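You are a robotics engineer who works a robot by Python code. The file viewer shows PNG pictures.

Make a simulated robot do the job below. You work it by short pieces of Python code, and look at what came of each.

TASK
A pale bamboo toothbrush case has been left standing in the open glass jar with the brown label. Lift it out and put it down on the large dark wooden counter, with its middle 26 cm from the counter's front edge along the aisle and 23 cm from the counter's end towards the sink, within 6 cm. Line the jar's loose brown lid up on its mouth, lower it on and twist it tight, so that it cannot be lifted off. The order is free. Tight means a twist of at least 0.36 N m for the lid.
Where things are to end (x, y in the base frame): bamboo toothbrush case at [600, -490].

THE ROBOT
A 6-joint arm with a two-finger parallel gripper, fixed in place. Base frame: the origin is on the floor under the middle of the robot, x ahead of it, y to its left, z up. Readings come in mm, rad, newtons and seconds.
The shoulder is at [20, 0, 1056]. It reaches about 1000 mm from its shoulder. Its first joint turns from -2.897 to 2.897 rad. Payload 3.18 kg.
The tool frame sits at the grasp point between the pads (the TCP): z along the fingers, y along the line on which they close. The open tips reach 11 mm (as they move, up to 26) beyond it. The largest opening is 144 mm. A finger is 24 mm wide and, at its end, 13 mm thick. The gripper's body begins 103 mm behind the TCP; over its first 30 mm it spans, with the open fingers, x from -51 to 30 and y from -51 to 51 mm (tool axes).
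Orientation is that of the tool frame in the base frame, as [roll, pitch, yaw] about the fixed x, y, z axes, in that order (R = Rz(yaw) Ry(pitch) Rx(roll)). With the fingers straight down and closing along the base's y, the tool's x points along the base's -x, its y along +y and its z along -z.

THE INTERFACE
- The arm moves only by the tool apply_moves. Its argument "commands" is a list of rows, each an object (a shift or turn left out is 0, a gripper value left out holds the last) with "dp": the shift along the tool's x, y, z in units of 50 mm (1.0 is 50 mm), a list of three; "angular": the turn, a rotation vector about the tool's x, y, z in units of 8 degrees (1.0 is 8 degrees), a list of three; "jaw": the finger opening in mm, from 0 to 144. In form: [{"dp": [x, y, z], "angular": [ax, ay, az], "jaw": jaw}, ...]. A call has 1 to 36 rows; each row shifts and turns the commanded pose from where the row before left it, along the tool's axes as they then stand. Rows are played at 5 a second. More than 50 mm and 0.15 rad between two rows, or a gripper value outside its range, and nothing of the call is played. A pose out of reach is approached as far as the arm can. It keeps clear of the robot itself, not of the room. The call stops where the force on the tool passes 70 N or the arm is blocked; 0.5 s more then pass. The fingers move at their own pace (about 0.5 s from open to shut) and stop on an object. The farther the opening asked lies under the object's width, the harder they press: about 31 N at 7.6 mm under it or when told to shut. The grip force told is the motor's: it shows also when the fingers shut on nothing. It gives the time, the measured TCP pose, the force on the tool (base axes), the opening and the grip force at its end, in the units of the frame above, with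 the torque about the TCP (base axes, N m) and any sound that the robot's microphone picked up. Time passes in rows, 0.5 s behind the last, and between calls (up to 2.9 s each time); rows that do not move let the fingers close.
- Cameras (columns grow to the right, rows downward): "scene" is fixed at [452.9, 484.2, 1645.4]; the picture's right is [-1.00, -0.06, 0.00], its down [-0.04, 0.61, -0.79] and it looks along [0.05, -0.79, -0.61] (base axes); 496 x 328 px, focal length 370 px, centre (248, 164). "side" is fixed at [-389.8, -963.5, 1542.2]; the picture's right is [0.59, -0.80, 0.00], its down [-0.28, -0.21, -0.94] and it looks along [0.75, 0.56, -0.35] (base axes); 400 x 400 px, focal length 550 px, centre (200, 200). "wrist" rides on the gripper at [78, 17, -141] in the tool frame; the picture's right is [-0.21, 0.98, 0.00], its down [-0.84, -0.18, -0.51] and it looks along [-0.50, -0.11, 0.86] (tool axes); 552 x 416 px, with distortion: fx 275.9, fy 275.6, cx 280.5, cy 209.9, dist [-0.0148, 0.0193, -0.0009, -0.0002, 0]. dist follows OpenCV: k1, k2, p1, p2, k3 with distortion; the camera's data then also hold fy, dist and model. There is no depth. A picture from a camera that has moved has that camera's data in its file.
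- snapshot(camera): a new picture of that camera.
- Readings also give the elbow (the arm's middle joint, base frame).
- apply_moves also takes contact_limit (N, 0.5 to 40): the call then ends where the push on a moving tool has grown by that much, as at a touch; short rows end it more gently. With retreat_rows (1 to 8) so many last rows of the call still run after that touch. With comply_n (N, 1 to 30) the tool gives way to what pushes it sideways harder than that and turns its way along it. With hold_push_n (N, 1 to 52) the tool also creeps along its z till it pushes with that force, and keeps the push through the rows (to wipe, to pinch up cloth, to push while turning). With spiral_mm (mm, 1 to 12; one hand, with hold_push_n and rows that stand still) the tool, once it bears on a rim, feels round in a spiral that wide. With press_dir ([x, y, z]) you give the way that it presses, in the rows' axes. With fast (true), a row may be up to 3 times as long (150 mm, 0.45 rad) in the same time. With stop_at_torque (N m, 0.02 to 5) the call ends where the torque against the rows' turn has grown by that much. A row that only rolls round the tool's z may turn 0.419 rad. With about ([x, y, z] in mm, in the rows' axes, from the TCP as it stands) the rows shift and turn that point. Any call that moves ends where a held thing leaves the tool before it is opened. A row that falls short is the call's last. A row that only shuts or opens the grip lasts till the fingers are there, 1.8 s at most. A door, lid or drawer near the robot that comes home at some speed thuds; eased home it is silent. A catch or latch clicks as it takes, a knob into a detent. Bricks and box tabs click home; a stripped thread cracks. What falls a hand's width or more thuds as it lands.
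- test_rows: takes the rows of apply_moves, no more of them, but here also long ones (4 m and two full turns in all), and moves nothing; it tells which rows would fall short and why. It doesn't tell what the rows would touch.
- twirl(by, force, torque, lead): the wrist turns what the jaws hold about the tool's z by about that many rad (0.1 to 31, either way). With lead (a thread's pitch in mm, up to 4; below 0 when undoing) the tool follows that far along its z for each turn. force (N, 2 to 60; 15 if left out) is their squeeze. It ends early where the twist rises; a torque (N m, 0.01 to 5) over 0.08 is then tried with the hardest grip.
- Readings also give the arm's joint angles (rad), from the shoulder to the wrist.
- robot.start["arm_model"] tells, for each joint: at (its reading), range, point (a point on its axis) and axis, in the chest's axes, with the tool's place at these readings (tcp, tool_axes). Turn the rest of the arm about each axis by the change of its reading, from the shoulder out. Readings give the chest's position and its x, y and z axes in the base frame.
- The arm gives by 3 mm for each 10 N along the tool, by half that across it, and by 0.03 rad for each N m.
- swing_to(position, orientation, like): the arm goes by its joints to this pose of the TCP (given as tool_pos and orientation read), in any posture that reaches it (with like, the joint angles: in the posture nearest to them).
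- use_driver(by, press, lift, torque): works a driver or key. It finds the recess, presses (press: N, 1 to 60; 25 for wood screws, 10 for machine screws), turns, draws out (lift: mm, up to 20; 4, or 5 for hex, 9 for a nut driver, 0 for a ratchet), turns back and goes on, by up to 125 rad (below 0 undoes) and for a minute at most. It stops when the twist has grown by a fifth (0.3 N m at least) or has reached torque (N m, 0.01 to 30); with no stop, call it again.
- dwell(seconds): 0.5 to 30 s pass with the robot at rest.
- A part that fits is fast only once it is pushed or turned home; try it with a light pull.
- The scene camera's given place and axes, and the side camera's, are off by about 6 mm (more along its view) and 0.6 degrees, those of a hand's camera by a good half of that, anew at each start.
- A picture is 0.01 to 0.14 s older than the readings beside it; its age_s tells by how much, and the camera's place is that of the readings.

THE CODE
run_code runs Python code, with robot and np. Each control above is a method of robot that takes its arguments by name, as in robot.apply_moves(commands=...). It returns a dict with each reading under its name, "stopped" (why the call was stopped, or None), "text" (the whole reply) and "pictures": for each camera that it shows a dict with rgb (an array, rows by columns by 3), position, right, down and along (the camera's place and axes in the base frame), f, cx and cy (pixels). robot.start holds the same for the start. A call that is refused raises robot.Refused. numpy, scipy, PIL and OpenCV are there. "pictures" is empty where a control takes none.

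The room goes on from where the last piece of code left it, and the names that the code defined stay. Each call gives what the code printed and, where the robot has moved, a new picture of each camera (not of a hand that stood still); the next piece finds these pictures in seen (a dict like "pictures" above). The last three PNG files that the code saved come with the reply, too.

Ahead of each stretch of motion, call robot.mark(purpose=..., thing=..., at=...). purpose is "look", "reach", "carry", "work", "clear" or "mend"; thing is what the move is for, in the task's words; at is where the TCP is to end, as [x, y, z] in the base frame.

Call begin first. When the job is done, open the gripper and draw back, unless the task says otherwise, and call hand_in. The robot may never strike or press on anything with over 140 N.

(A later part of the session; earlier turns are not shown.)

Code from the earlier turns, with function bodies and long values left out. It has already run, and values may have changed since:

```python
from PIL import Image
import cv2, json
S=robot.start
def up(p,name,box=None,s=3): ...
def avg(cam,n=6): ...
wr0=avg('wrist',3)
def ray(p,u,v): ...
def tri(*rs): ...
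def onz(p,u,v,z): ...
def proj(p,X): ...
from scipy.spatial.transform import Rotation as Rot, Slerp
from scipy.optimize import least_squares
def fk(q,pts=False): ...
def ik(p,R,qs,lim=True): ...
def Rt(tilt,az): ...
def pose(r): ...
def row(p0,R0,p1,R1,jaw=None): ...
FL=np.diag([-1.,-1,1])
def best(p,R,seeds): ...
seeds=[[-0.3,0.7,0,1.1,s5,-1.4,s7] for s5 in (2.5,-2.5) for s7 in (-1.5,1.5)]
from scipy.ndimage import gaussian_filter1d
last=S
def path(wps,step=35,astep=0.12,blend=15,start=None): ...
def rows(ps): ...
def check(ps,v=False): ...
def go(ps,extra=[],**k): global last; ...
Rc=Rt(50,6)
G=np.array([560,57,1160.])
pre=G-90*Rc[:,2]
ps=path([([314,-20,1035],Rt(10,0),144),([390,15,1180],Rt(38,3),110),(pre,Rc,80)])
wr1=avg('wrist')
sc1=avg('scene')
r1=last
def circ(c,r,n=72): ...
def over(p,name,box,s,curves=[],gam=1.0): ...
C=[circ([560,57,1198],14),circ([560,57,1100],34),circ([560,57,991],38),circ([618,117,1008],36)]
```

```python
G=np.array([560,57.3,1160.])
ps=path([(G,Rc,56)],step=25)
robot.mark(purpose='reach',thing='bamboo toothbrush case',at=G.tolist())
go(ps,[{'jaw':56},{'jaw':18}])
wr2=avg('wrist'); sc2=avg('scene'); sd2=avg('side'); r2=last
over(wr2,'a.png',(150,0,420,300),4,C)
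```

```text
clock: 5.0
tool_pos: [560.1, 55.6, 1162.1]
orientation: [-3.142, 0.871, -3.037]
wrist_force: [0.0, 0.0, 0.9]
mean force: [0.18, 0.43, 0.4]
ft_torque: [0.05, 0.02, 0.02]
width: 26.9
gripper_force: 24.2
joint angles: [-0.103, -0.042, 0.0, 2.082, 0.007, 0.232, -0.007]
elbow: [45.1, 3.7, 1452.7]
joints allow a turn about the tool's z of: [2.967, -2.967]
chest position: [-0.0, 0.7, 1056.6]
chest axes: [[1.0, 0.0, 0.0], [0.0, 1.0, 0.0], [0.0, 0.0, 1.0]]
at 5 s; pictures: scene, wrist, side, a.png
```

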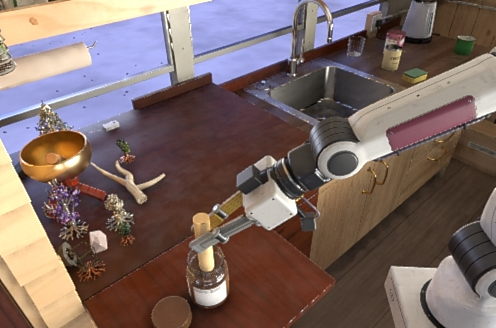

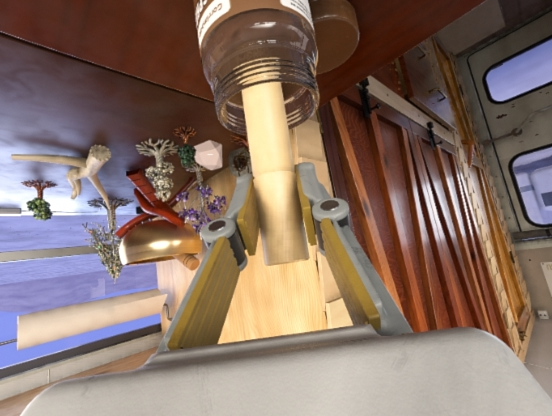

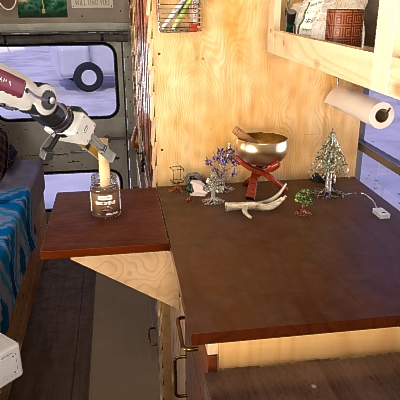

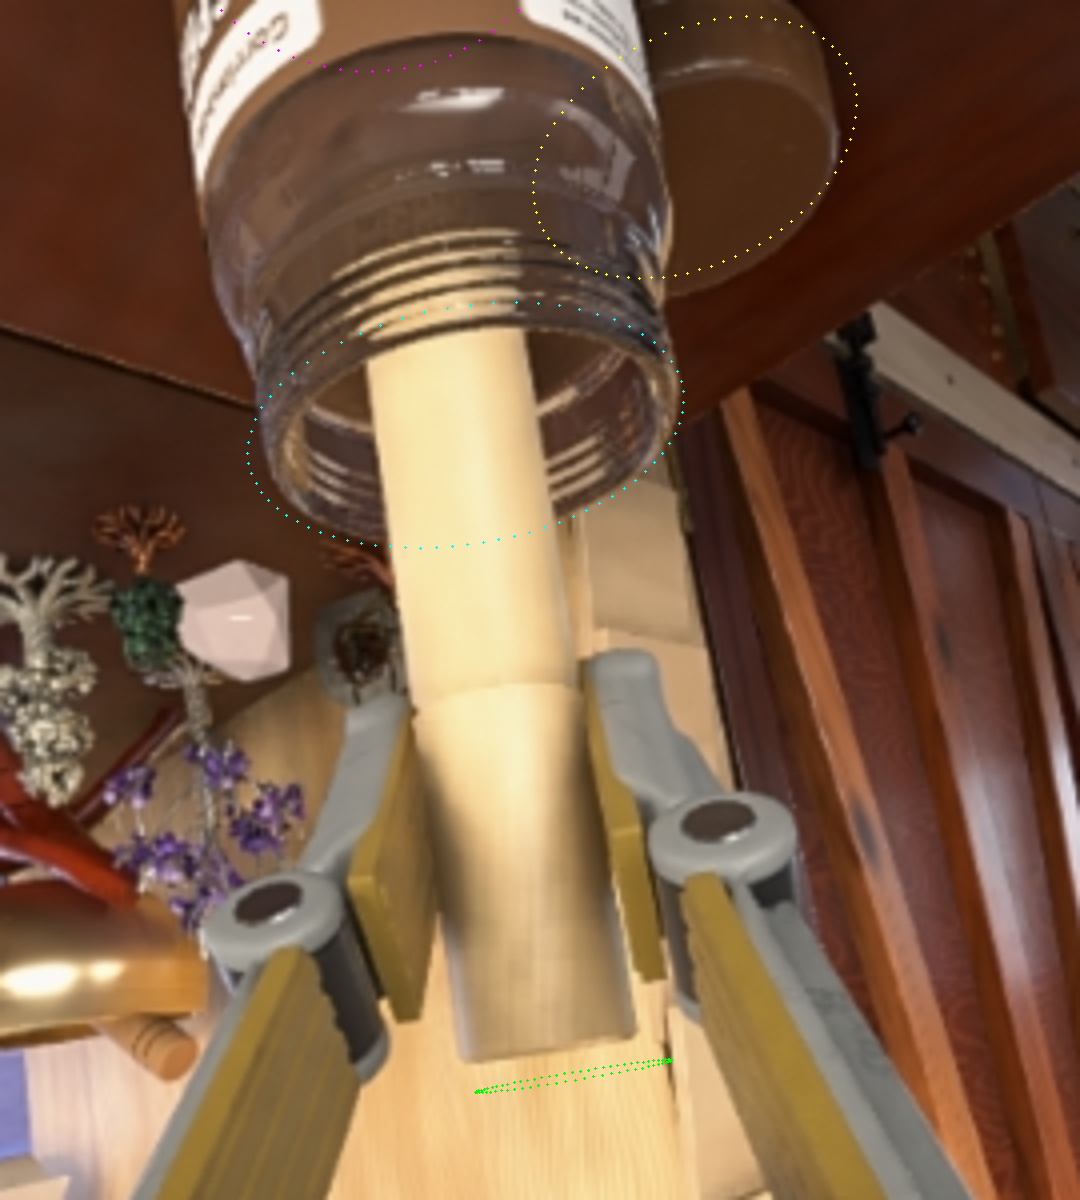

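```python
Rd=Rt(50,-40)
ps=path([([560,56.5,1305],Rc,None),([580,-150,1300],Rt(50,-15),None),([600,-490,1215],Rd,None),([600,-490,1178],Rd,None)],step=38,blend=14)
if check(ps,True)<2:
    robot.mark(purpose='carry',thing='bamboo toothbrush case',at=[600,-490,1158])
    go(ps)
    wr3=avg('wrist'); sc3=avg('scene'); sd3=avg('side'); r3=last
    def vline(x,y,z0,z1,n=40): return np.c_[np.full(n,x),np.full(n,y),np.linspace(z0,z1,n)]
    p,R=pose(last)
    C3=[vline(p[0],p[1],991,1215),circ([p[0],p[1],991],14)]
    over(sc3,'a.png',(170,20,290,170),6,C3)
    over(sd3,'b.png',(230,120,350,290),6,C3)
    over(sc3,'c.png',(140,225,240,328),10,[],0.7)
```

```text
[ 560.   56. 1162.] [-0.099 -0.042  0.     2.081  0.02   0.231 -0.022] 0.0 None
[ 560.   56. 1177.] [-0.1   -0.055  0.     2.048  0.015  0.276 -0.018] 0.0 None
[ 560.   56. 1214.] [-0.1   -0.079  0.     1.96   0.009  0.389 -0.011] 0.0 None
[ 560.   56. 1252.] [-0.101 -0.093  0.     1.863  0.006  0.499 -0.008] 0.0 None
[ 560.   56. 1288.] [-0.1   -0.096  0.     1.759  0.004  0.606 -0.005] 0.0 None
[ 562.   35. 1304.] [-0.062 -0.093  0.     1.709  0.006  0.653 -0.008] 0.0 None
[ 566.   -2. 1304.] [ 0.008 -0.087  0.     1.704  0.011  0.652 -0.015] 0.0 None
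[ 569.  -39. 1303.] [ 0.076 -0.075  0.     1.694  0.014  0.649 -0.019] 0.0 None
[ 573.  -76. 1302.] [ 0.142 -0.056  0.     1.677  0.014  0.647 -0.019] 0.0 None
[ 576. -113. 1301.] [ 0.204 -0.031  0.     1.654  0.01   0.646 -0.014] 0.0 None
[ 580. -150. 1299.] [ 0.265 -0.001  0.     1.627  0.007  0.643 -0.009] 0.0 None
[ 582. -186. 1291.] [ 0.327  0.03   0.     1.615  0.025  0.624 -0.033] 0.0 None
[ 584. -222. 1282.] [ 0.387  0.067  0.     1.599  0.044  0.604 -0.057] 0.0 None
[ 586. -259. 1273.] [ 0.443  0.108  0.     1.575  0.057  0.586 -0.075] 0.0 None
[ 589. -295. 1264.] [ 0.494  0.154  0.     1.543  0.065  0.572 -0.085] 0.0 None
[ 591. -331. 1255.] [ 0.54   0.205  0.     1.503  0.067  0.562 -0.087] 0.0 None
[ 593. -367. 1246.] [ 0.583  0.261  0.     1.453  0.063  0.556 -0.081] 0.0 None
[ 595. -403. 1237.] [ 0.622  0.32   0.     1.394  0.052  0.555 -0.068] 0.0 None
[ 597. -439. 1228.] [ 0.658  0.385  0.     1.324  0.036  0.561 -0.047] 0.0 None
[ 599. -474. 1218.] [ 0.69   0.453  0.     1.245  0.017  0.571 -0.022] 0.0 None
[ 600. -490. 1193.] [ 0.703  0.486  0.     1.265  0.008  0.517 -0.011] 0.0 None
[ 600. -490. 1178.] [ 0.703  0.491  0.     1.301  0.009  0.476 -0.011] 0.0 None
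rows 21 ik worst 0.0 q end [ 0.703  0.491  0.     1.301  0.009  0.476 -0.011] | every row is in reach
clock: 9.7
tool_pos: [600.1, -489.7, 1176.5]
orientation: [3.14, 0.87, 2.447]
wrist_force: [-0.4, -0.3, -1.1]
ft_torque: [0.01, 0.01, -0.01]
width: 26.9
gripper_force: 30.0
joint angles: [0.703, 0.49, 0.0, 1.307, 0.014, 0.473, -0.017]
elbow: [186.7, -142.1, 1385.2]
joints allow a turn about the tool's z of: [2.967, -2.967]
chest position: [-0.0, 0.7, 1056.6]
chest axes: [[1.0, 0.0, 0.0], [0.0, 1.0, 0.0], [0.0, 0.0, 1.0]]
at 10 s; pictures: scene, wrist, side, a.png, b.png, c.png
```

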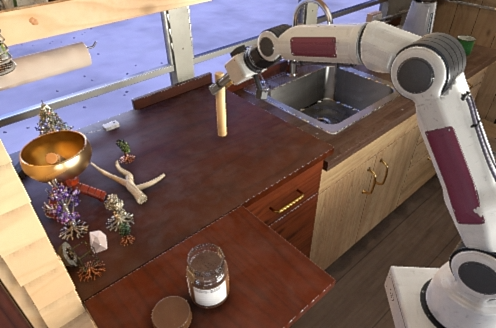

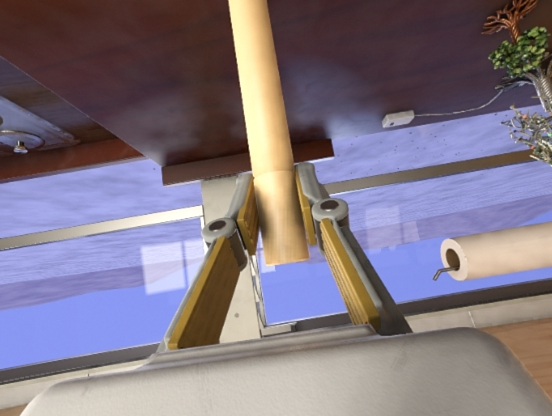

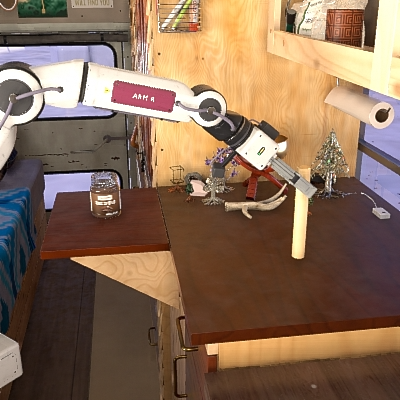

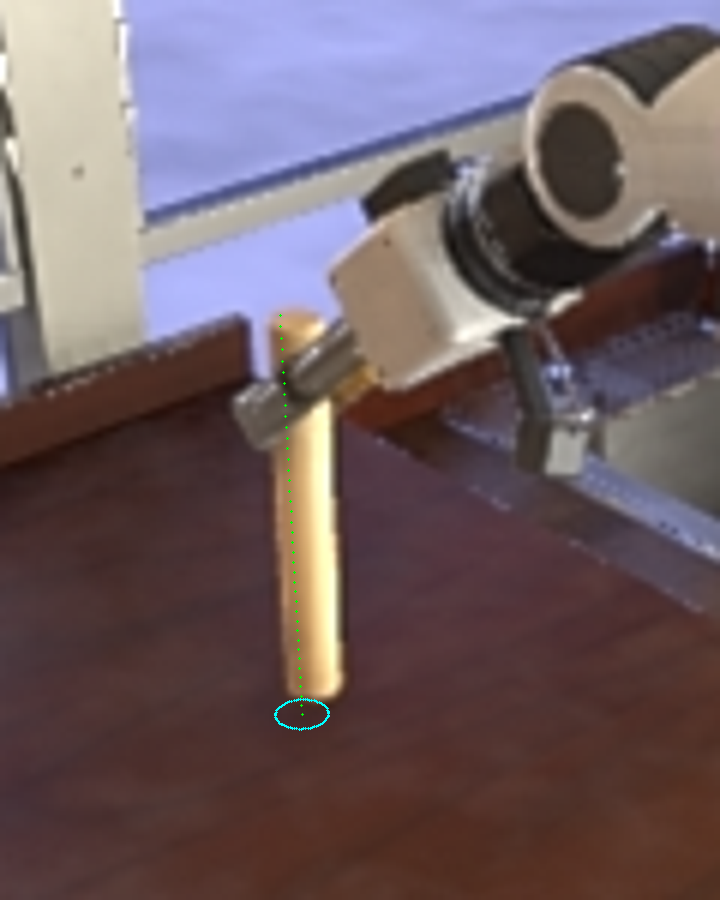

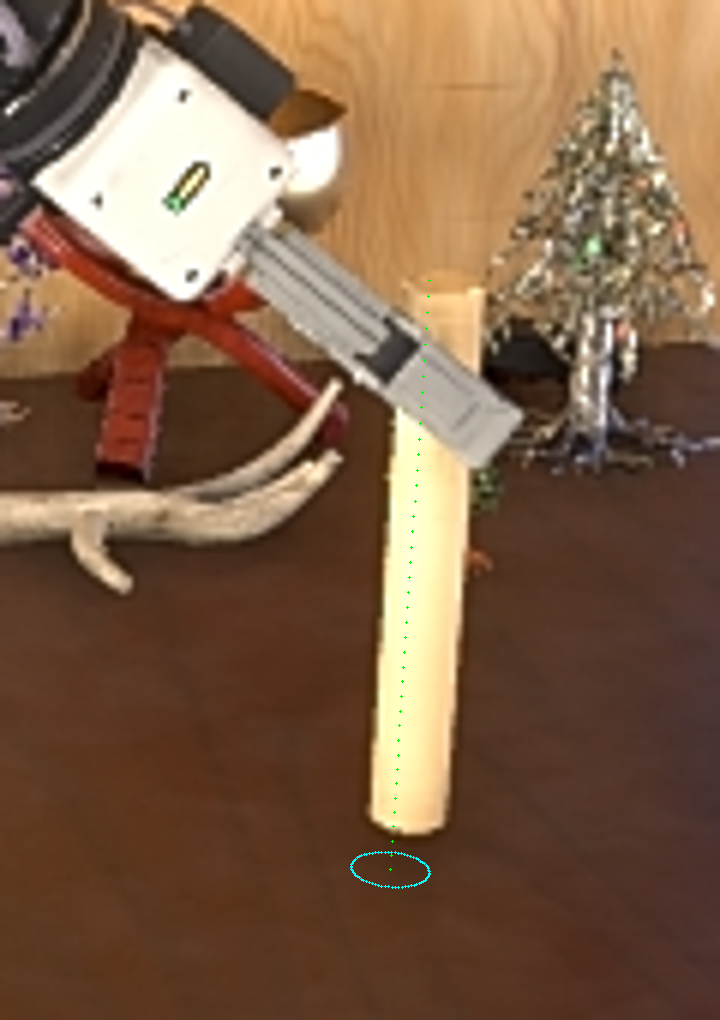

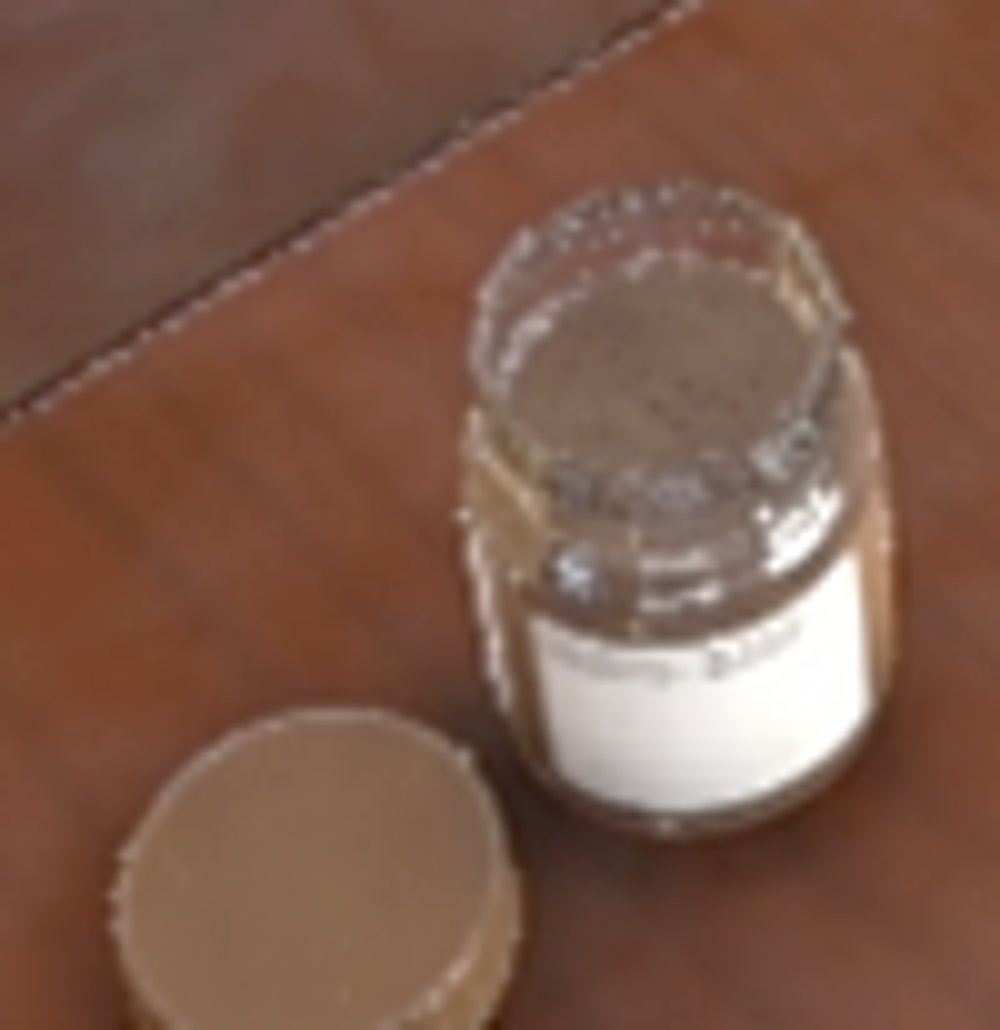

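```python
def lin(dlist,jaw=None):
    p,R=pose(last)
    return [dict({'dp':(R.T@np.array(d,float)/50).tolist()},**({} if jaw is None else {'jaw':jaw})) for d in dlist]
robot.mark(purpose='carry',thing='bamboo toothbrush case',at=[600,-490,1156])
last=robot.apply_moves(commands=lin([[0,0,-4]]*3+[[0,0,-1.6]]*14),contact_limit=3);print(last['text'])
sd4=avg('side');over(sd4,'b.png',(250,150,340,290),7,C3)
```

```text
clock: 12.3
tool_pos: [600.0, -488.1, 1156.6]
orientation: [3.14, 0.87, 2.447]
wrist_force: [0.1, -0.1, 0.9]
ft_torque: [-0.01, 0.01, -0.02]
width: 26.9
gripper_force: 30.2
joint angles: [0.7, 0.497, 0.0, 1.349, 0.01, 0.426, -0.014]
elbow: [191.0, -141.9, 1383.2]
joints allow a turn about the tool's z of: [2.967, -2.967]
chest position: [-0.0, 0.7, 1056.6]
chest axes: [[1.0, 0.0, 0.0], [0.0, 1.0, 0.0], [0.0, 0.0, 1.0]]
stopped in row 10: the force on the tool changed by as much as was asked; the commanded pose now lies on the row's line, as far along as the tool got
at 12 s; pictures: scene, wrist, side, b.png
```

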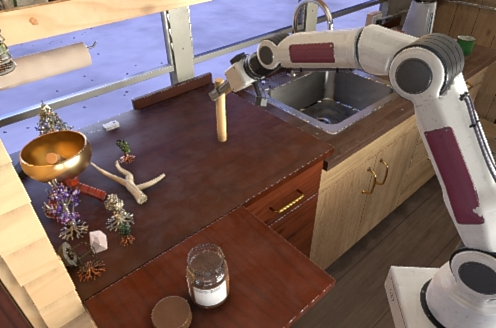

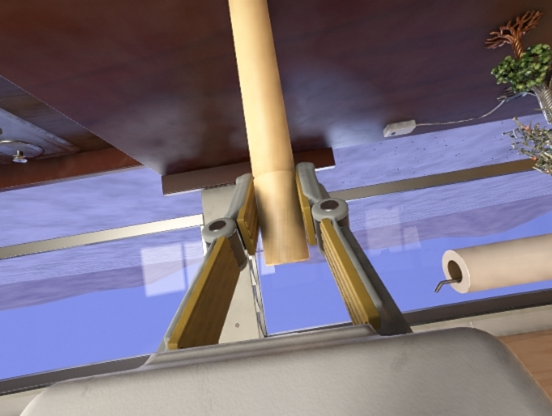

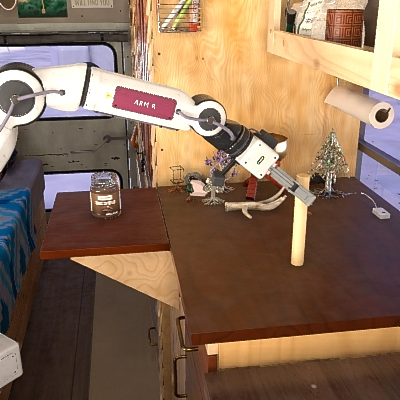

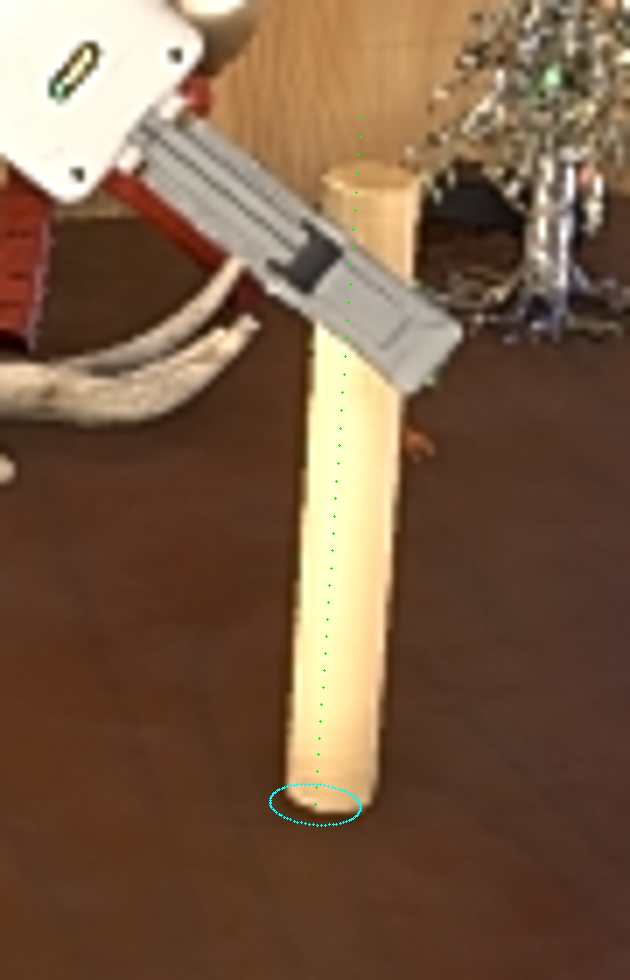

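```python
def px(pts,o,s): return np.array(pts,float)/s+np.array(o)
def pert(p,d):
    q=dict(p);Rr=np.stack([p['right'],p['down'],p['along']],1)
    R2=Rr@Rot.from_rotvec(d[3:]).as_matrix()
    q['position']=p['position']+Rr@d[:3];q['right'],q['down'],q['along']=R2.T;return q
def cres(p,pts,c,r):
    uv=proj(p,circ(c,r,360));out=[]
    for x in pts:
        i=np.argmin(((uv[:-1]-x)**2).sum(1));t=uv[i+1]-uv[i];t/=np.linalg.norm(t);d=x-uv[i];out.append(t[0]*d[1]-t[1]*d[0])
    return np.array(out)
over(wr1,'a.png',(215,0,350,120),8,[],0.6)
over(wr2,'b.png',(195,0,365,145),7,[],0.6)
p,R=pose(last)
pa=p-150*R[:,2]+[0,0,30];qa,e=ik(pa,R,last['joint angles']);print(pa,qa,e)
Rl=Rt(28,-105);pb=np.array([610,130,1180.]);qb,e=ik(pb,Rl,[-0.3,0.9,0,0.7,2.8,-1.7,-0.9]);print(qb,e)
for t in np.linspace(0,1,11):
    q=qa+(qb-qa)*t;pp,RR=fk(q);print(pp.round(0),RR[:,2].round(2),fk(q,True)[5].round(0),(pp+RR@[78,17,-141]).round(0))
```

```text
[ 511.76  -414.9   1283.324] [ 0.705  0.165  0.     1.471  0.017  0.636 -0.021] 1.1738632960818578e-12
[-0.387  0.842  0.     0.495  2.694 -2.007 -1.087] 28.50492276844299
[ 512. -415. 1283.] [ 0.59 -0.49 -0.64] [ 355. -285. 1455.] [ 401. -301. 1315.]
[ 623. -376. 1356.] [ 0.82 -0.43 -0.38] [ 405. -261. 1457.] [ 497. -275. 1341.]
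[ 693. -339. 1432.] [ 0.9  -0.42 -0.1 ] [ 453. -229. 1458.] [ 577. -241. 1377.]
[ 729. -313. 1491.] [ 0.87 -0.47  0.13] [ 497. -188. 1457.] [ 637. -206. 1413.]
[ 741. -298. 1517.] [ 0.77 -0.59  0.24] [ 535. -141. 1454.] [ 680. -172. 1436.]
[ 742. -282. 1503.] [ 0.65 -0.73  0.2 ] [ 568.  -87. 1449.] [ 708. -136. 1440.]
[ 738. -252. 1450.] [ 0.54 -0.84  0.02] [ 594.  -28. 1443.] [ 726.  -93. 1421.]
[ 729. -194. 1372.] [ 0.44 -0.87 -0.24] [ 612.   36. 1436.] [ 732.  -33. 1383.]
[ 707. -106. 1287.] [ 0.32 -0.79 -0.53] [ 621.  103. 1427.] [ 723.   48. 1335.]
[ 663.    5. 1214.] [ 0.16 -0.63 -0.76] [ 620.  172. 1417.] [ 693.  145. 1290.]
[ 595.  122. 1168.] [-0.06 -0.45 -0.89] [ 610.  241. 1405.] [ 638.  249. 1260.]
at 12 s; pictures: a.png, b.png
```

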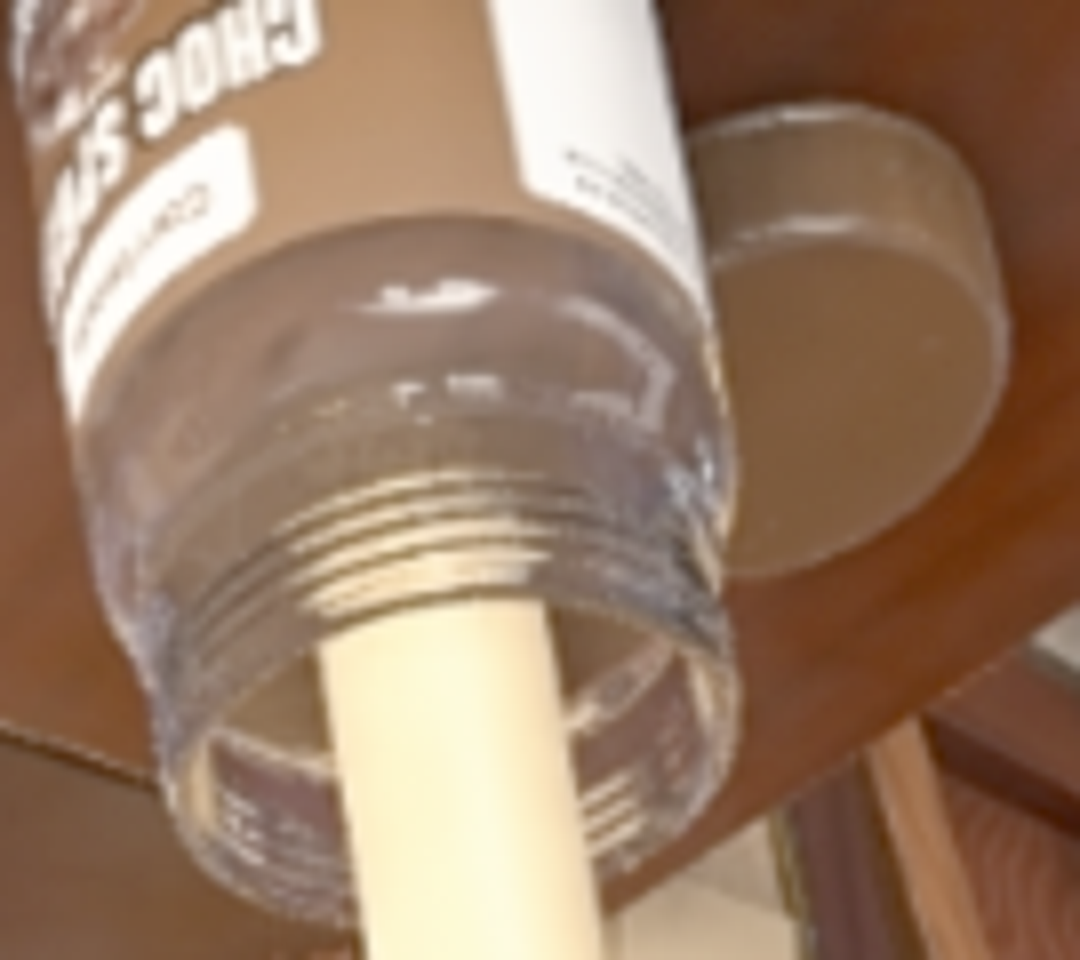

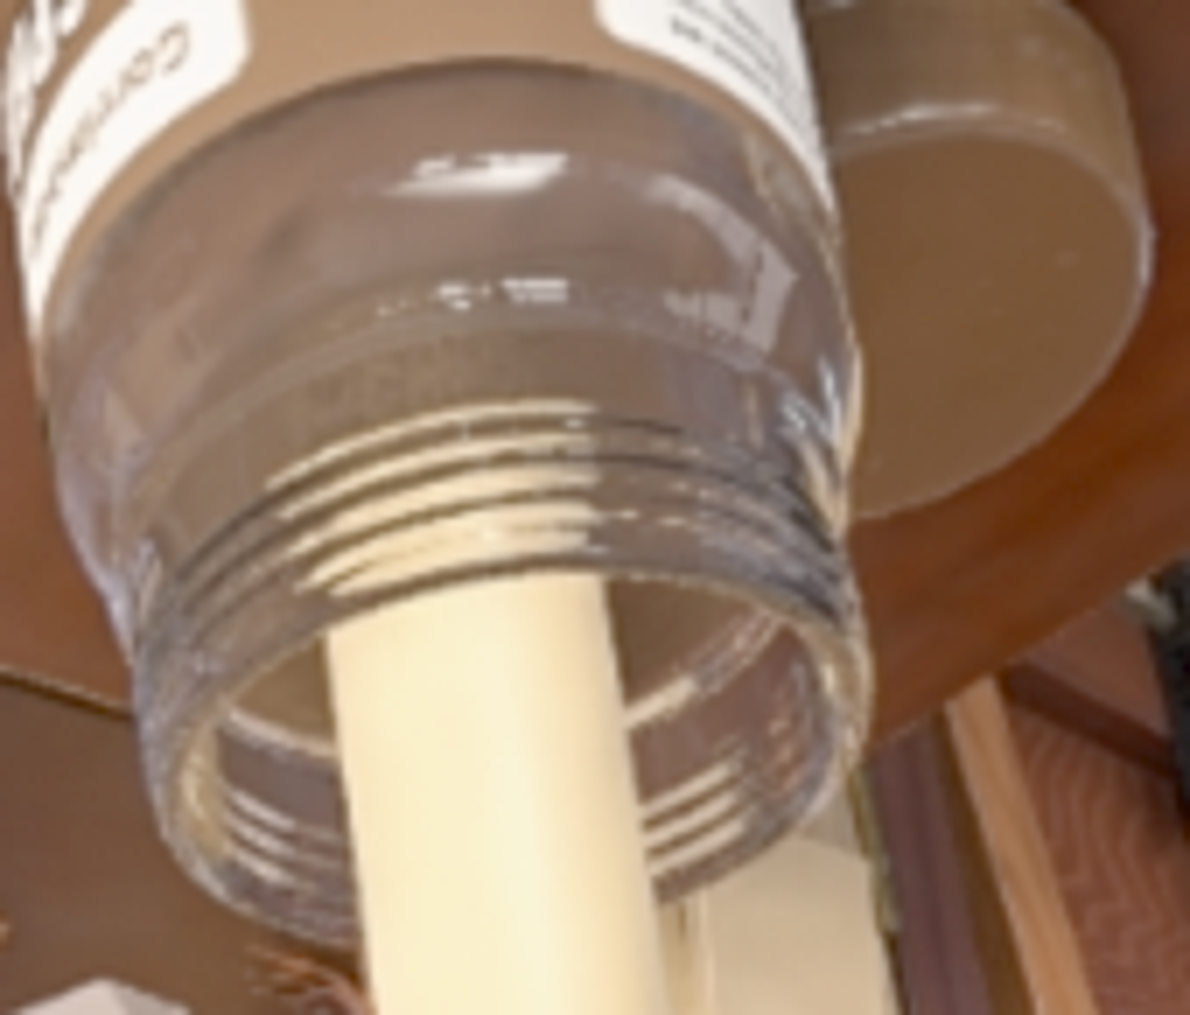

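```python
OBS=[ # cam key, picture, circle, points
('w',wr1,'rim',px([(165,790),(200,868),(270,912),(340,926),(640,870),(700,810),(738,720),(728,660),(440,588),(550,582),(330,622),(230,683)],(215,0),8)),
('w',wr1,'lab',px([(80,430),(130,350),(250,265),(350,227),(460,213),(560,226),(640,265),(700,320)],(215,0),8)),
('w',wr1,'lt',px([(715,255),(820,225),(920,240),(985,295),(1008,355),(985,440),(920,512),(840,558),(750,578)],(215,0),8)),
('w',wr1,'lb',px([(700,128),(760,107),(830,102),(900,115),(955,155)],(215,0),8)),
('w',wr2,'rim',px([(155,800),(190,880),(260,928),(340,948),(670,900),(760,850),(830,790),(868,700),(845,630),(760,572),(600,548),(470,560),(340,606),(230,675)],(195,0),7)),
('w',wr2,'lab',px([(42,335),(100,225),(250,120),(380,72),(500,58),(620,70),(730,115),(810,195)],(195,0),7)),
('w',wr2,'lt',px([(840,140),(950,118),(1050,133),(1120,185),(1152,260),(1125,355),(1060,435),(970,490),(870,518)],(195,0),7)),
('s',sc3,'rim',px([(675,180),(560,210),(490,280),(472,360),(500,440),(780,450),(845,325),(800,225)],(140,225),10)),
('s',sc3,'lab',px([(530,612),(600,640),(680,643),(770,615),(850,555)],(140,225),10)),
('s',sc3,'lt',px([(345,708),(250,728),(170,785),(122,865),(117,930),(440,735),(490,800),(503,870),(470,955),(400,1015)],(140,225),10)),
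]
def geo(x):
    jx,jy,zr,rr,zl,rl,lx,ly,zt,zb,r=x[:11]
    return {'rim':([jx,jy,zr],rr),'lab':([jx,jy,zl],rl),'lt':([lx,ly,zt],r),'lb':([lx,ly,zb],r)}
def fitall(OBS,x0):
    def f(x):
        g=geo(x);d={'w':x[11:17],'s':x[17:23]}
        o=[cres(pert(p,d[k]),pts,*g[c])/0.5 for k,p,c,pts in OBS]
        return np.concatenate(o+[d['w']/[2,2,2.5,.004,.004,.004],d['s']/[4,4,6,.007,.007,.007]])
    r=least_squares(f,x0,x_scale=np.r_[np.ones(14),[.003]*3,1,1,1,[.003]*3])
    sd=np.sqrt(np.diag(np.linalg.inv(r.jac.T@r.jac)))
    print('x',r.x[:11].round(1),'\nsd',sd[:11].round(1),'\nw',r.x[11:17],'s',r.x[17:],'rms',np.sqrt(np.mean(r.fun**2)));return r.x
X=fitall(OBS,np.r_[561,57,1102,32,1060,39,618,117,1015,993,35,np.zeros(12)])
```

```text
x [ 565.7   58.  1092.7   33.6 1054.7   40.8  627.5  117.6 1002.   981.5   35.4] 
sd [2.7 2.  2.2 0.3 2.4 0.4 3.  2.  2.7 2.8 0.3] 
w [ 0.532  0.005 -2.006  0.016 -0.008  0.005] s [-4.253 -0.376  4.408 -0.004 -0.01  -0.007] rms 1.1316701148545258
at 12 s; pictures: none, as the robot has not moved
```

```python
from scipy.interpolate import PchipInterpolator as PC
for z in (1020,1060,1090,1120,1150):
    for az in (-90,-100):
        q,e=ik(np.array([622,128,z]),Rt(28,az),[-0.3,0.9,0,0.7,2.8,-1.7,-0.9]);print(z,az,q,round(e,1))
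def solve3(p,w,qs):
    def f(x):
        return fk(np.array([x[0],x[1],0,x[2],*w]))[0]-p
    r=least_squares(f,qs[[0,1,3]]);return np.array([r.x[0],r.x[1],0,r.x[2],*w])
p,R=pose(last)
pa=p-110*R[:,2];qa,e=ik(pa,R,last['joint angles'])
Rl=Rt(28,-100);pb=np.array([622,128,1090.]);qb,e=ik(pb,Rl,[-0.3,0.9,0,0.7,2.8,-1.7,-0.9])
print(pa,qa,qb)
T=[0,0.2,0.3,0.4,0.62,0.85,1]
Pw=PC(T,[pa,[505,-345,1280],[505,-290,1285],[515,-230,1283],[560,-50,1240],[615,110,1165],pb])
Ww=PC(T,[qa[4:],[1.05,0.22,-0.75],[1.45,0,-1.0],[1.85,-0.25,-1.2],[2.55,-0.95,-1.3],[2.75,-1.65,-1.15],qb[4:]])
q=qa.copy();D=[]
for t in np.linspace(0,1,201):
    q=solve3(Pw(t),Ww(t),q);D.append((q,)+fk(q))
def resample(D,step=38,astep=0.125):
    s=np.r_[0,np.cumsum([max(np.linalg.norm(b[1]-a[1])/step,Rot.from_matrix(a[2].T@b[2]).magnitude()/astep,np.abs(b[0]-a[0]).max()/0.25) for a,b in zip(D,D[1:])])]
    n=int(np.ceil(s[-1]+0.6));w=np.ones(n);w[-1]=0.4
    u=np.r_[0,np.cumsum(w)]/w.sum()*s[-1]
    Q=np.array([d[0] for d in D])
    return [np.array([np.interp(x,s,Q[:,k]) for k in range(7)]) for x in u]
QS=resample(D)
ps=[(p,R,None),(p,R,34),(p,R,56),(p-12*R[:,2],R,66),(p-42*R[:,2],R,76),(p-76*R[:,2],R,86)]+[fk(q)+(88,) for q in QS]
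for q in QS:
    pp,RR=fk(q);print(pp.round(0),RR[:,2].round(2),q,(pp+RR@[78,17,-141]).round(0))
check(ps)
```

```text
1020 -90 [-0.397  0.83   0.     0.969  2.694 -1.548 -1.117] 0.0
1020 -100 [-0.382  0.908  0.     0.817  2.729 -1.681 -1.005] 0.0
1060 -90 [-0.397  0.821  0.     0.868  2.692 -1.647 -1.164] 0.0
1060 -100 [-0.382  0.912  0.     0.691  2.721 -1.792 -1.055] 0.0
1090 -90 [-0.397  0.826  0.     0.769  2.688 -1.731 -1.205] 0.0
1090 -100 [-0.382  0.938  0.     0.548  2.707 -1.898 -1.105] 0.0
1120 -90 [-0.397  0.85   0.     0.635  2.677 -1.831 -1.256] 0.0
1120 -100 [-0.382  0.976  0.     0.382  2.684 -2.007 -1.165] 3.2
1150 -90 [-0.397  0.919  0.     0.403  2.651 -1.975 -1.335] 0.0
1150 -100 [-0.384  0.923  0.     0.408  2.676 -2.007 -1.177] 14.4
[ 535.291 -434.42  1227.531] [ 0.705  0.248  0.     1.524  0.019  0.5   -0.024] [-0.382  0.938  0.     0.548  2.707 -1.898 -1.105]
[ 535. -434. 1228.] [ 0.59 -0.49 -0.64] [ 0.705  0.248  0.     1.524  0.019  0.5   -0.024] [ 425. -320. 1259.]
[ 525. -418. 1243.] [ 0.66 -0.45 -0.6 ] [ 0.737  0.182  0.     1.598  0.258  0.458 -0.199] [ 409. -308. 1269.]
[ 516. -399. 1258.] [ 0.72 -0.42 -0.55] [ 0.756  0.112  0.     1.69   0.496  0.403 -0.37 ] [ 397. -291. 1274.]
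[ 509. -378. 1270.] [ 0.77 -0.42 -0.48] [ 0.753  0.043  0.     1.791  0.734  0.333 -0.537] [ 390. -268. 1276.]
[ 505. -354. 1278.] [ 0.8  -0.43 -0.42] [ 0.721 -0.022  0.     1.889  0.972  0.25  -0.699] [ 388. -242. 1276.]
[ 505. -325. 1283.] [ 0.81 -0.45 -0.37] [ 0.652 -0.079  0.     1.977  1.21   0.143 -0.855] [ 392. -209. 1274.]
[ 505. -290. 1285.] [ 0.81 -0.48 -0.34] [ 0.54  -0.134  0.     2.048  1.449  0.001 -0.999] [ 398. -169. 1273.]
[ 509. -257. 1284.] [ 0.79 -0.5  -0.34] [ 0.418 -0.162  0.     2.07   1.687 -0.139 -1.135] [ 408. -130. 1276.]
[ 517. -221. 1282.] [ 0.77 -0.51 -0.38] [ 0.29  -0.168  0.     2.052  1.895 -0.285 -1.21 ] [ 421.  -90. 1285.]
[ 524. -186. 1277.] [ 0.75 -0.5  -0.44] [ 0.176 -0.156  0.     2.008  2.067 -0.422 -1.242] [ 435.  -52. 1294.]
[ 533. -152. 1270.] [ 0.71 -0.48 -0.52] [ 0.08  -0.126  0.     1.943  2.22  -0.553 -1.266] [ 449.  -17. 1304.]
[ 541. -118. 1261.] [ 0.67 -0.45 -0.6 ] [-0.    -0.08   0.     1.86   2.354 -0.682 -1.284] [ 465.   16. 1312.]
[ 550.  -84. 1251.] [ 0.61 -0.41 -0.68] [-0.068 -0.019  0.     1.762  2.466 -0.812 -1.295] [ 482.   47. 1318.]
[ 560.  -51. 1240.] [ 0.54 -0.39 -0.75] [-0.129  0.057  0.     1.652  2.548 -0.946 -1.3  ] [ 501.   77. 1320.]
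[ 570.  -18. 1230.] [ 0.47 -0.37 -0.8 ] [-0.186  0.144  0.     1.532  2.603 -1.078 -1.29 ] [ 522.  109. 1319.]
[ 581.   15. 1219.] [ 0.39 -0.36 -0.85] [-0.236  0.241  0.     1.401  2.65  -1.206 -1.267] [ 544.  140. 1315.]
[ 592.   47. 1207.] [ 0.32 -0.35 -0.88] [-0.278  0.347  0.     1.255  2.691 -1.333 -1.235] [ 568.  170. 1309.]
[ 603.   78. 1192.] [ 0.24 -0.35 -0.91] [-0.315  0.467  0.     1.09   2.725 -1.466 -1.198] [ 593.  200. 1298.]
[ 613.  106. 1171.] [ 0.14 -0.35 -0.92] [-0.345  0.609  0.     0.897  2.749 -1.615 -1.158] [ 619.  228. 1278.]
[ 619.  120. 1140.] [ 0.04 -0.39 -0.92] [-0.362  0.76   0.     0.72   2.746 -1.761 -1.129] [ 642.  244. 1241.]
[ 622.  127. 1104.] [-0.05 -0.44 -0.9 ] [-0.376  0.892  0.     0.586  2.723 -1.867 -1.11 ] [ 658.  255. 1197.]
[ 622.  128. 1090.] [-0.08 -0.46 -0.88] [-0.382  0.938  0.     0.548  2.707 -1.898 -1.105] [ 662.  258. 1178.]
rows 27 ik worst 0.0 q end [-0.382  0.938  0.     0.548  2.707 -1.898 -1.105] | every row is in reach
at 12 s; pictures: scene, wrist, side
```

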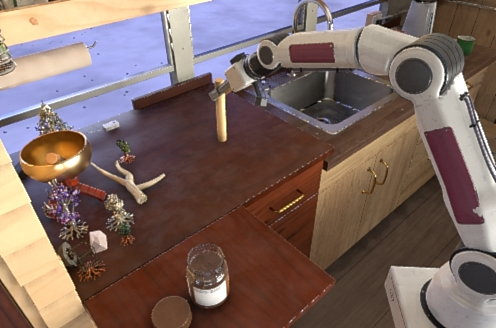

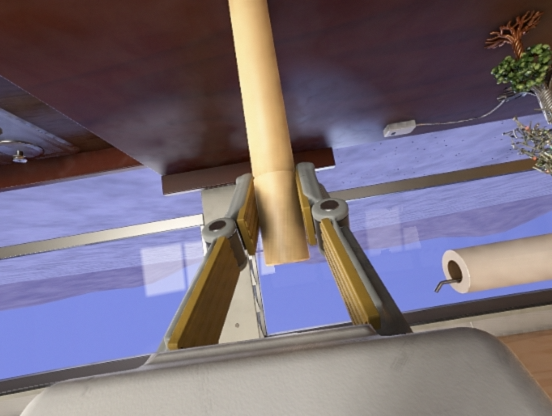

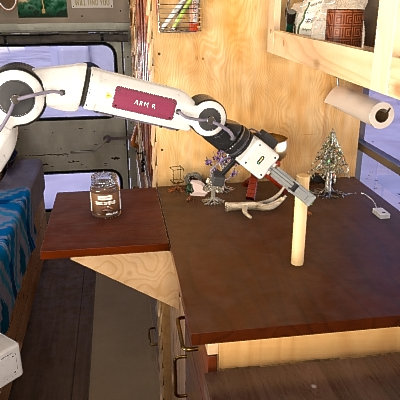

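```python
robot.mark(purpose='clear',thing='bamboo toothbrush case',at=pa.tolist())
go(ps[:7])
```

```text
clock: 14.7
tool_pos: [537.7, -433.2, 1224.8]
orientation: [3.141, 0.874, 2.447]
wrist_force: [0.7, 0.6, -0.2]
ft_torque: [0.01, 0.0, 0.03]
width: 86.4
gripper_force: 0.1
joint angles: [0.7, 0.25, 0.0, 1.525, 0.009, 0.492, -0.01]
elbow: [123.2, -86.9, 1424.4]
joints allow a turn about the tool's z of: [2.967, -2.967]
chest position: [-0.0, 0.7, 1056.6]
chest axes: [[1.0, 0.0, 0.0], [0.0, 1.0, 0.0], [0.0, 0.0, 1.0]]
at 15 s; pictures: scene, wrist, side
```

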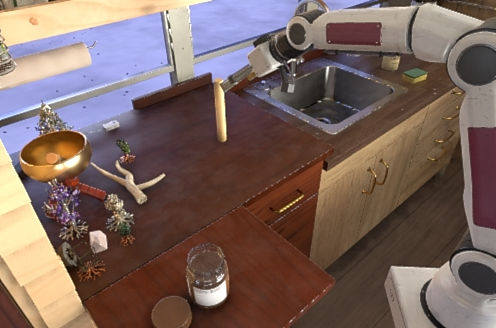

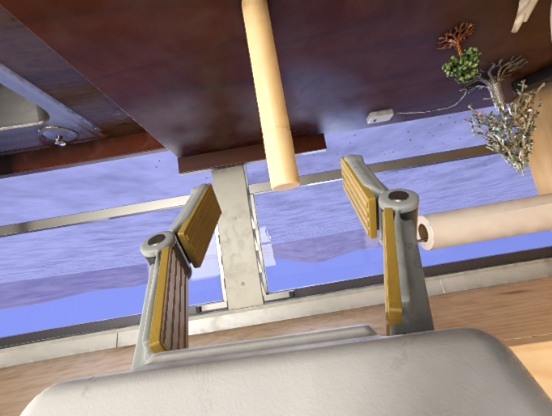

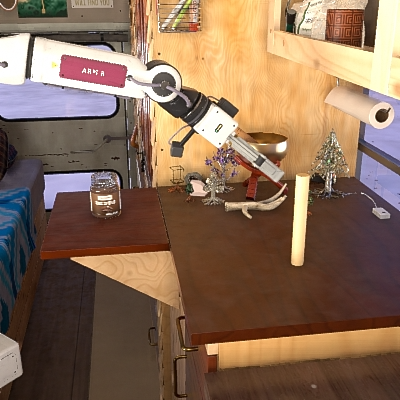

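```python
wr4=avg('wrist'); sc4=avg('scene'); sd4=avg('side'); r4=last
print(robot.test_rows(commands=rows(ps[6:]))['text'])
robot.mark(purpose='reach',thing='brown lid',at=[622,122,1018])
go(ps[6:])
wr5=avg('wrist'); sc5=avg('scene'); sd5=avg('side'); r5=last
print(wr5['position'],pose(last)[0]+pose(last)[1]@[78,17,-141])
g=geo(X)
over(wr5,'a.png',(150,0,450,260),4,[circ(*g[k]) for k in g],0.7)
```

```text
every row is in reach
clock: 19.7
tool_pos: [625.9, 128.1, 1092.2]
orientation: [3.138, 0.492, 1.388]
wrist_force: [0.0, -0.1, 0.6]
ft_torque: [0.03, 0.02, 0.01]
width: 86.4
gripper_force: 0.1
joint angles: [-0.38, 0.965, 0.0, 0.489, 2.702, -1.927, -1.114]
elbow: [341.3, 128.4, 1250.9]
joints allow a turn about the tool's z of: [4.014, -1.745]
chest position: [-0.0, 0.7, 1056.6]
chest axes: [[1.0, 0.0, 0.0], [0.0, 1.0, 0.0], [0.0, 0.0, 1.0]]
[ 665.7  257.1 1177.8] [ 666.729  258.23  1179.683]
at 20 s; pictures: scene, wrist, side, a.png
```

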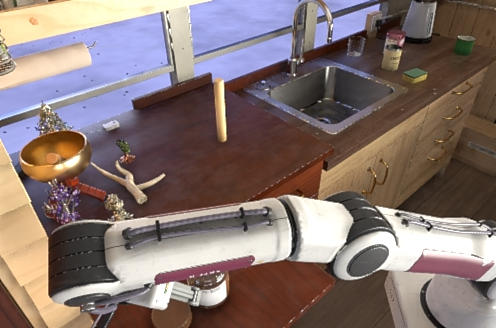

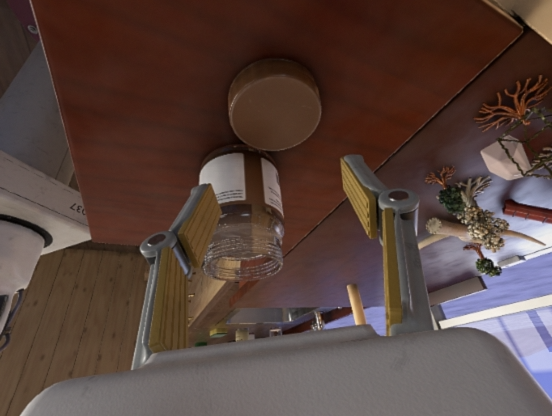

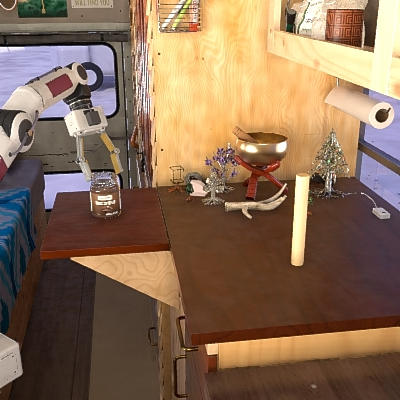

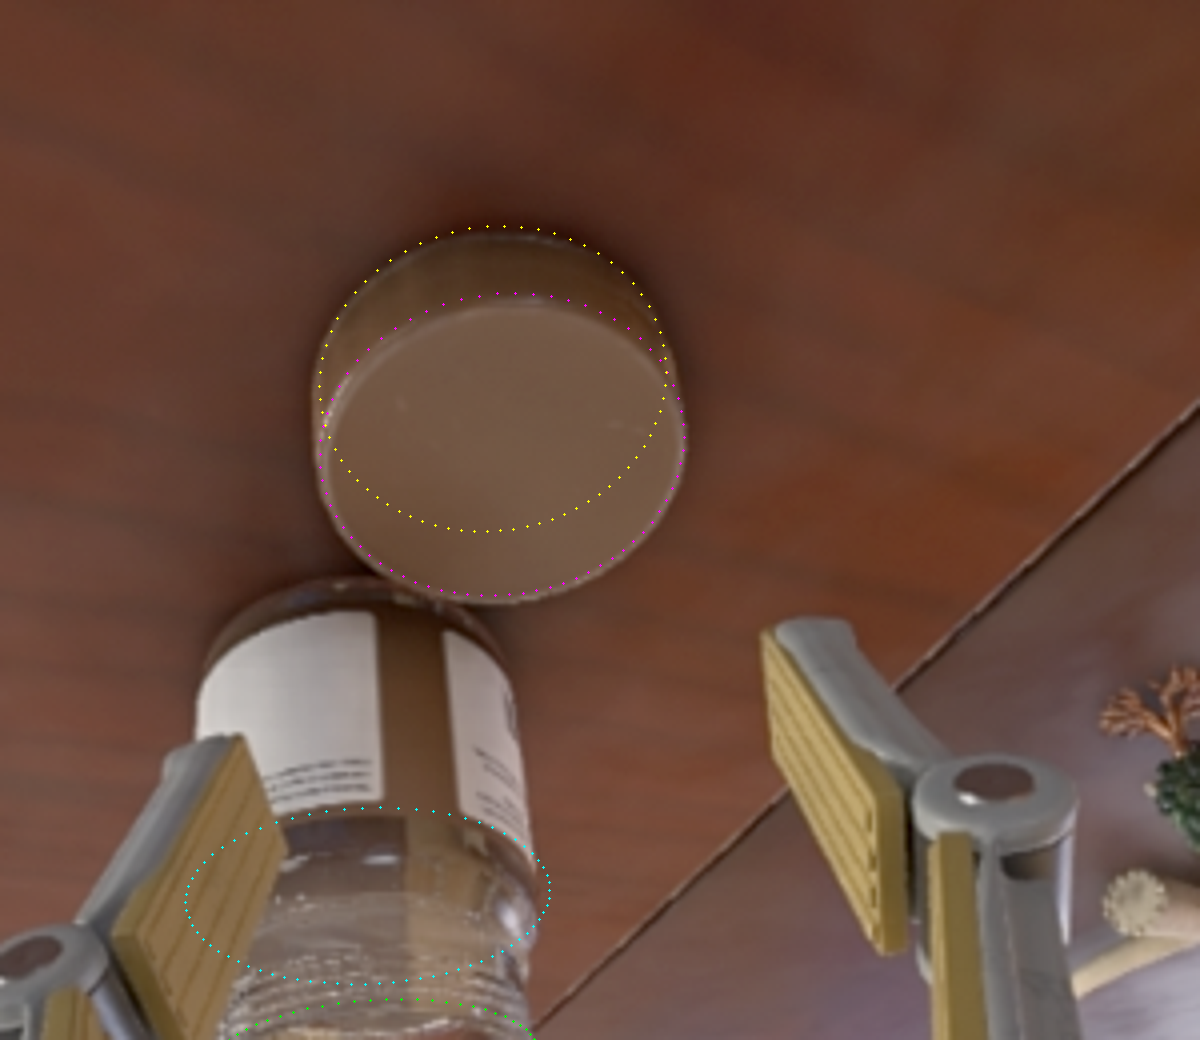

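```python
for r,w in ((S,wr0),(r1,wr1),(r2,wr2),(r3,wr3),(r4,wr4),(r5,wr5)):
    p,R=pose(r);pf,Rf=fk(np.array(r['joint angles']))
    print(R.T@(w['position']-p),R.T@w['along'],R.T@w['right'],'| fk',pf-p,Rf.T@(w['position']-pf))
s_=robot.snapshot(camera='wrist');print(s_.keys())
over(wr5,'a.png',(215,45,335,165),9,[],0.6)
over(wr5,'b.png',(185,135,300,295),8,[],0.7)
```

```text
[  76.525   16.313 -140.527] [-0.498 -0.106  0.861] [-0.208  0.978 -0.   ] | fk [ 0.661  0.704 -0.068] [  77.277   15.757 -140.529]
[  78.411   16.237 -141.362] [-0.497 -0.105  0.862] [-0.207  0.978 -0.   ] | fk [-0.525  0.108  0.988] [  78.619   16.193 -140.444]
[  79.69    16.95  -140.757] [-0.496 -0.106  0.862] [-0.209  0.978  0.   ] | fk [-0.558  1.171 -0.427] [  79.317   15.646 -140.579]
[  78.171   16.701 -141.171] [-0.497 -0.109  0.861] [-0.21   0.978  0.003] | fk [-0.013  0.812 -0.143] [  77.528   15.778 -141.001]
[  78.665   15.689 -141.364] [-0.496 -0.107  0.862] [-0.209  0.978  0.001] | fk [-0.172 -0.747  2.188] [  80.528   16.183 -140.268]
[  77.745   16.186 -138.73 ] [-0.495 -0.105  0.863] [-0.209  0.978 -0.   ] | fk [-0.817  0.02  -0.727] [  77.991   16.976 -139.166]
dict_keys(['stopped', 'text', 'taken', 'pictures'])
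at 20 s; pictures: a.png, b.png
```

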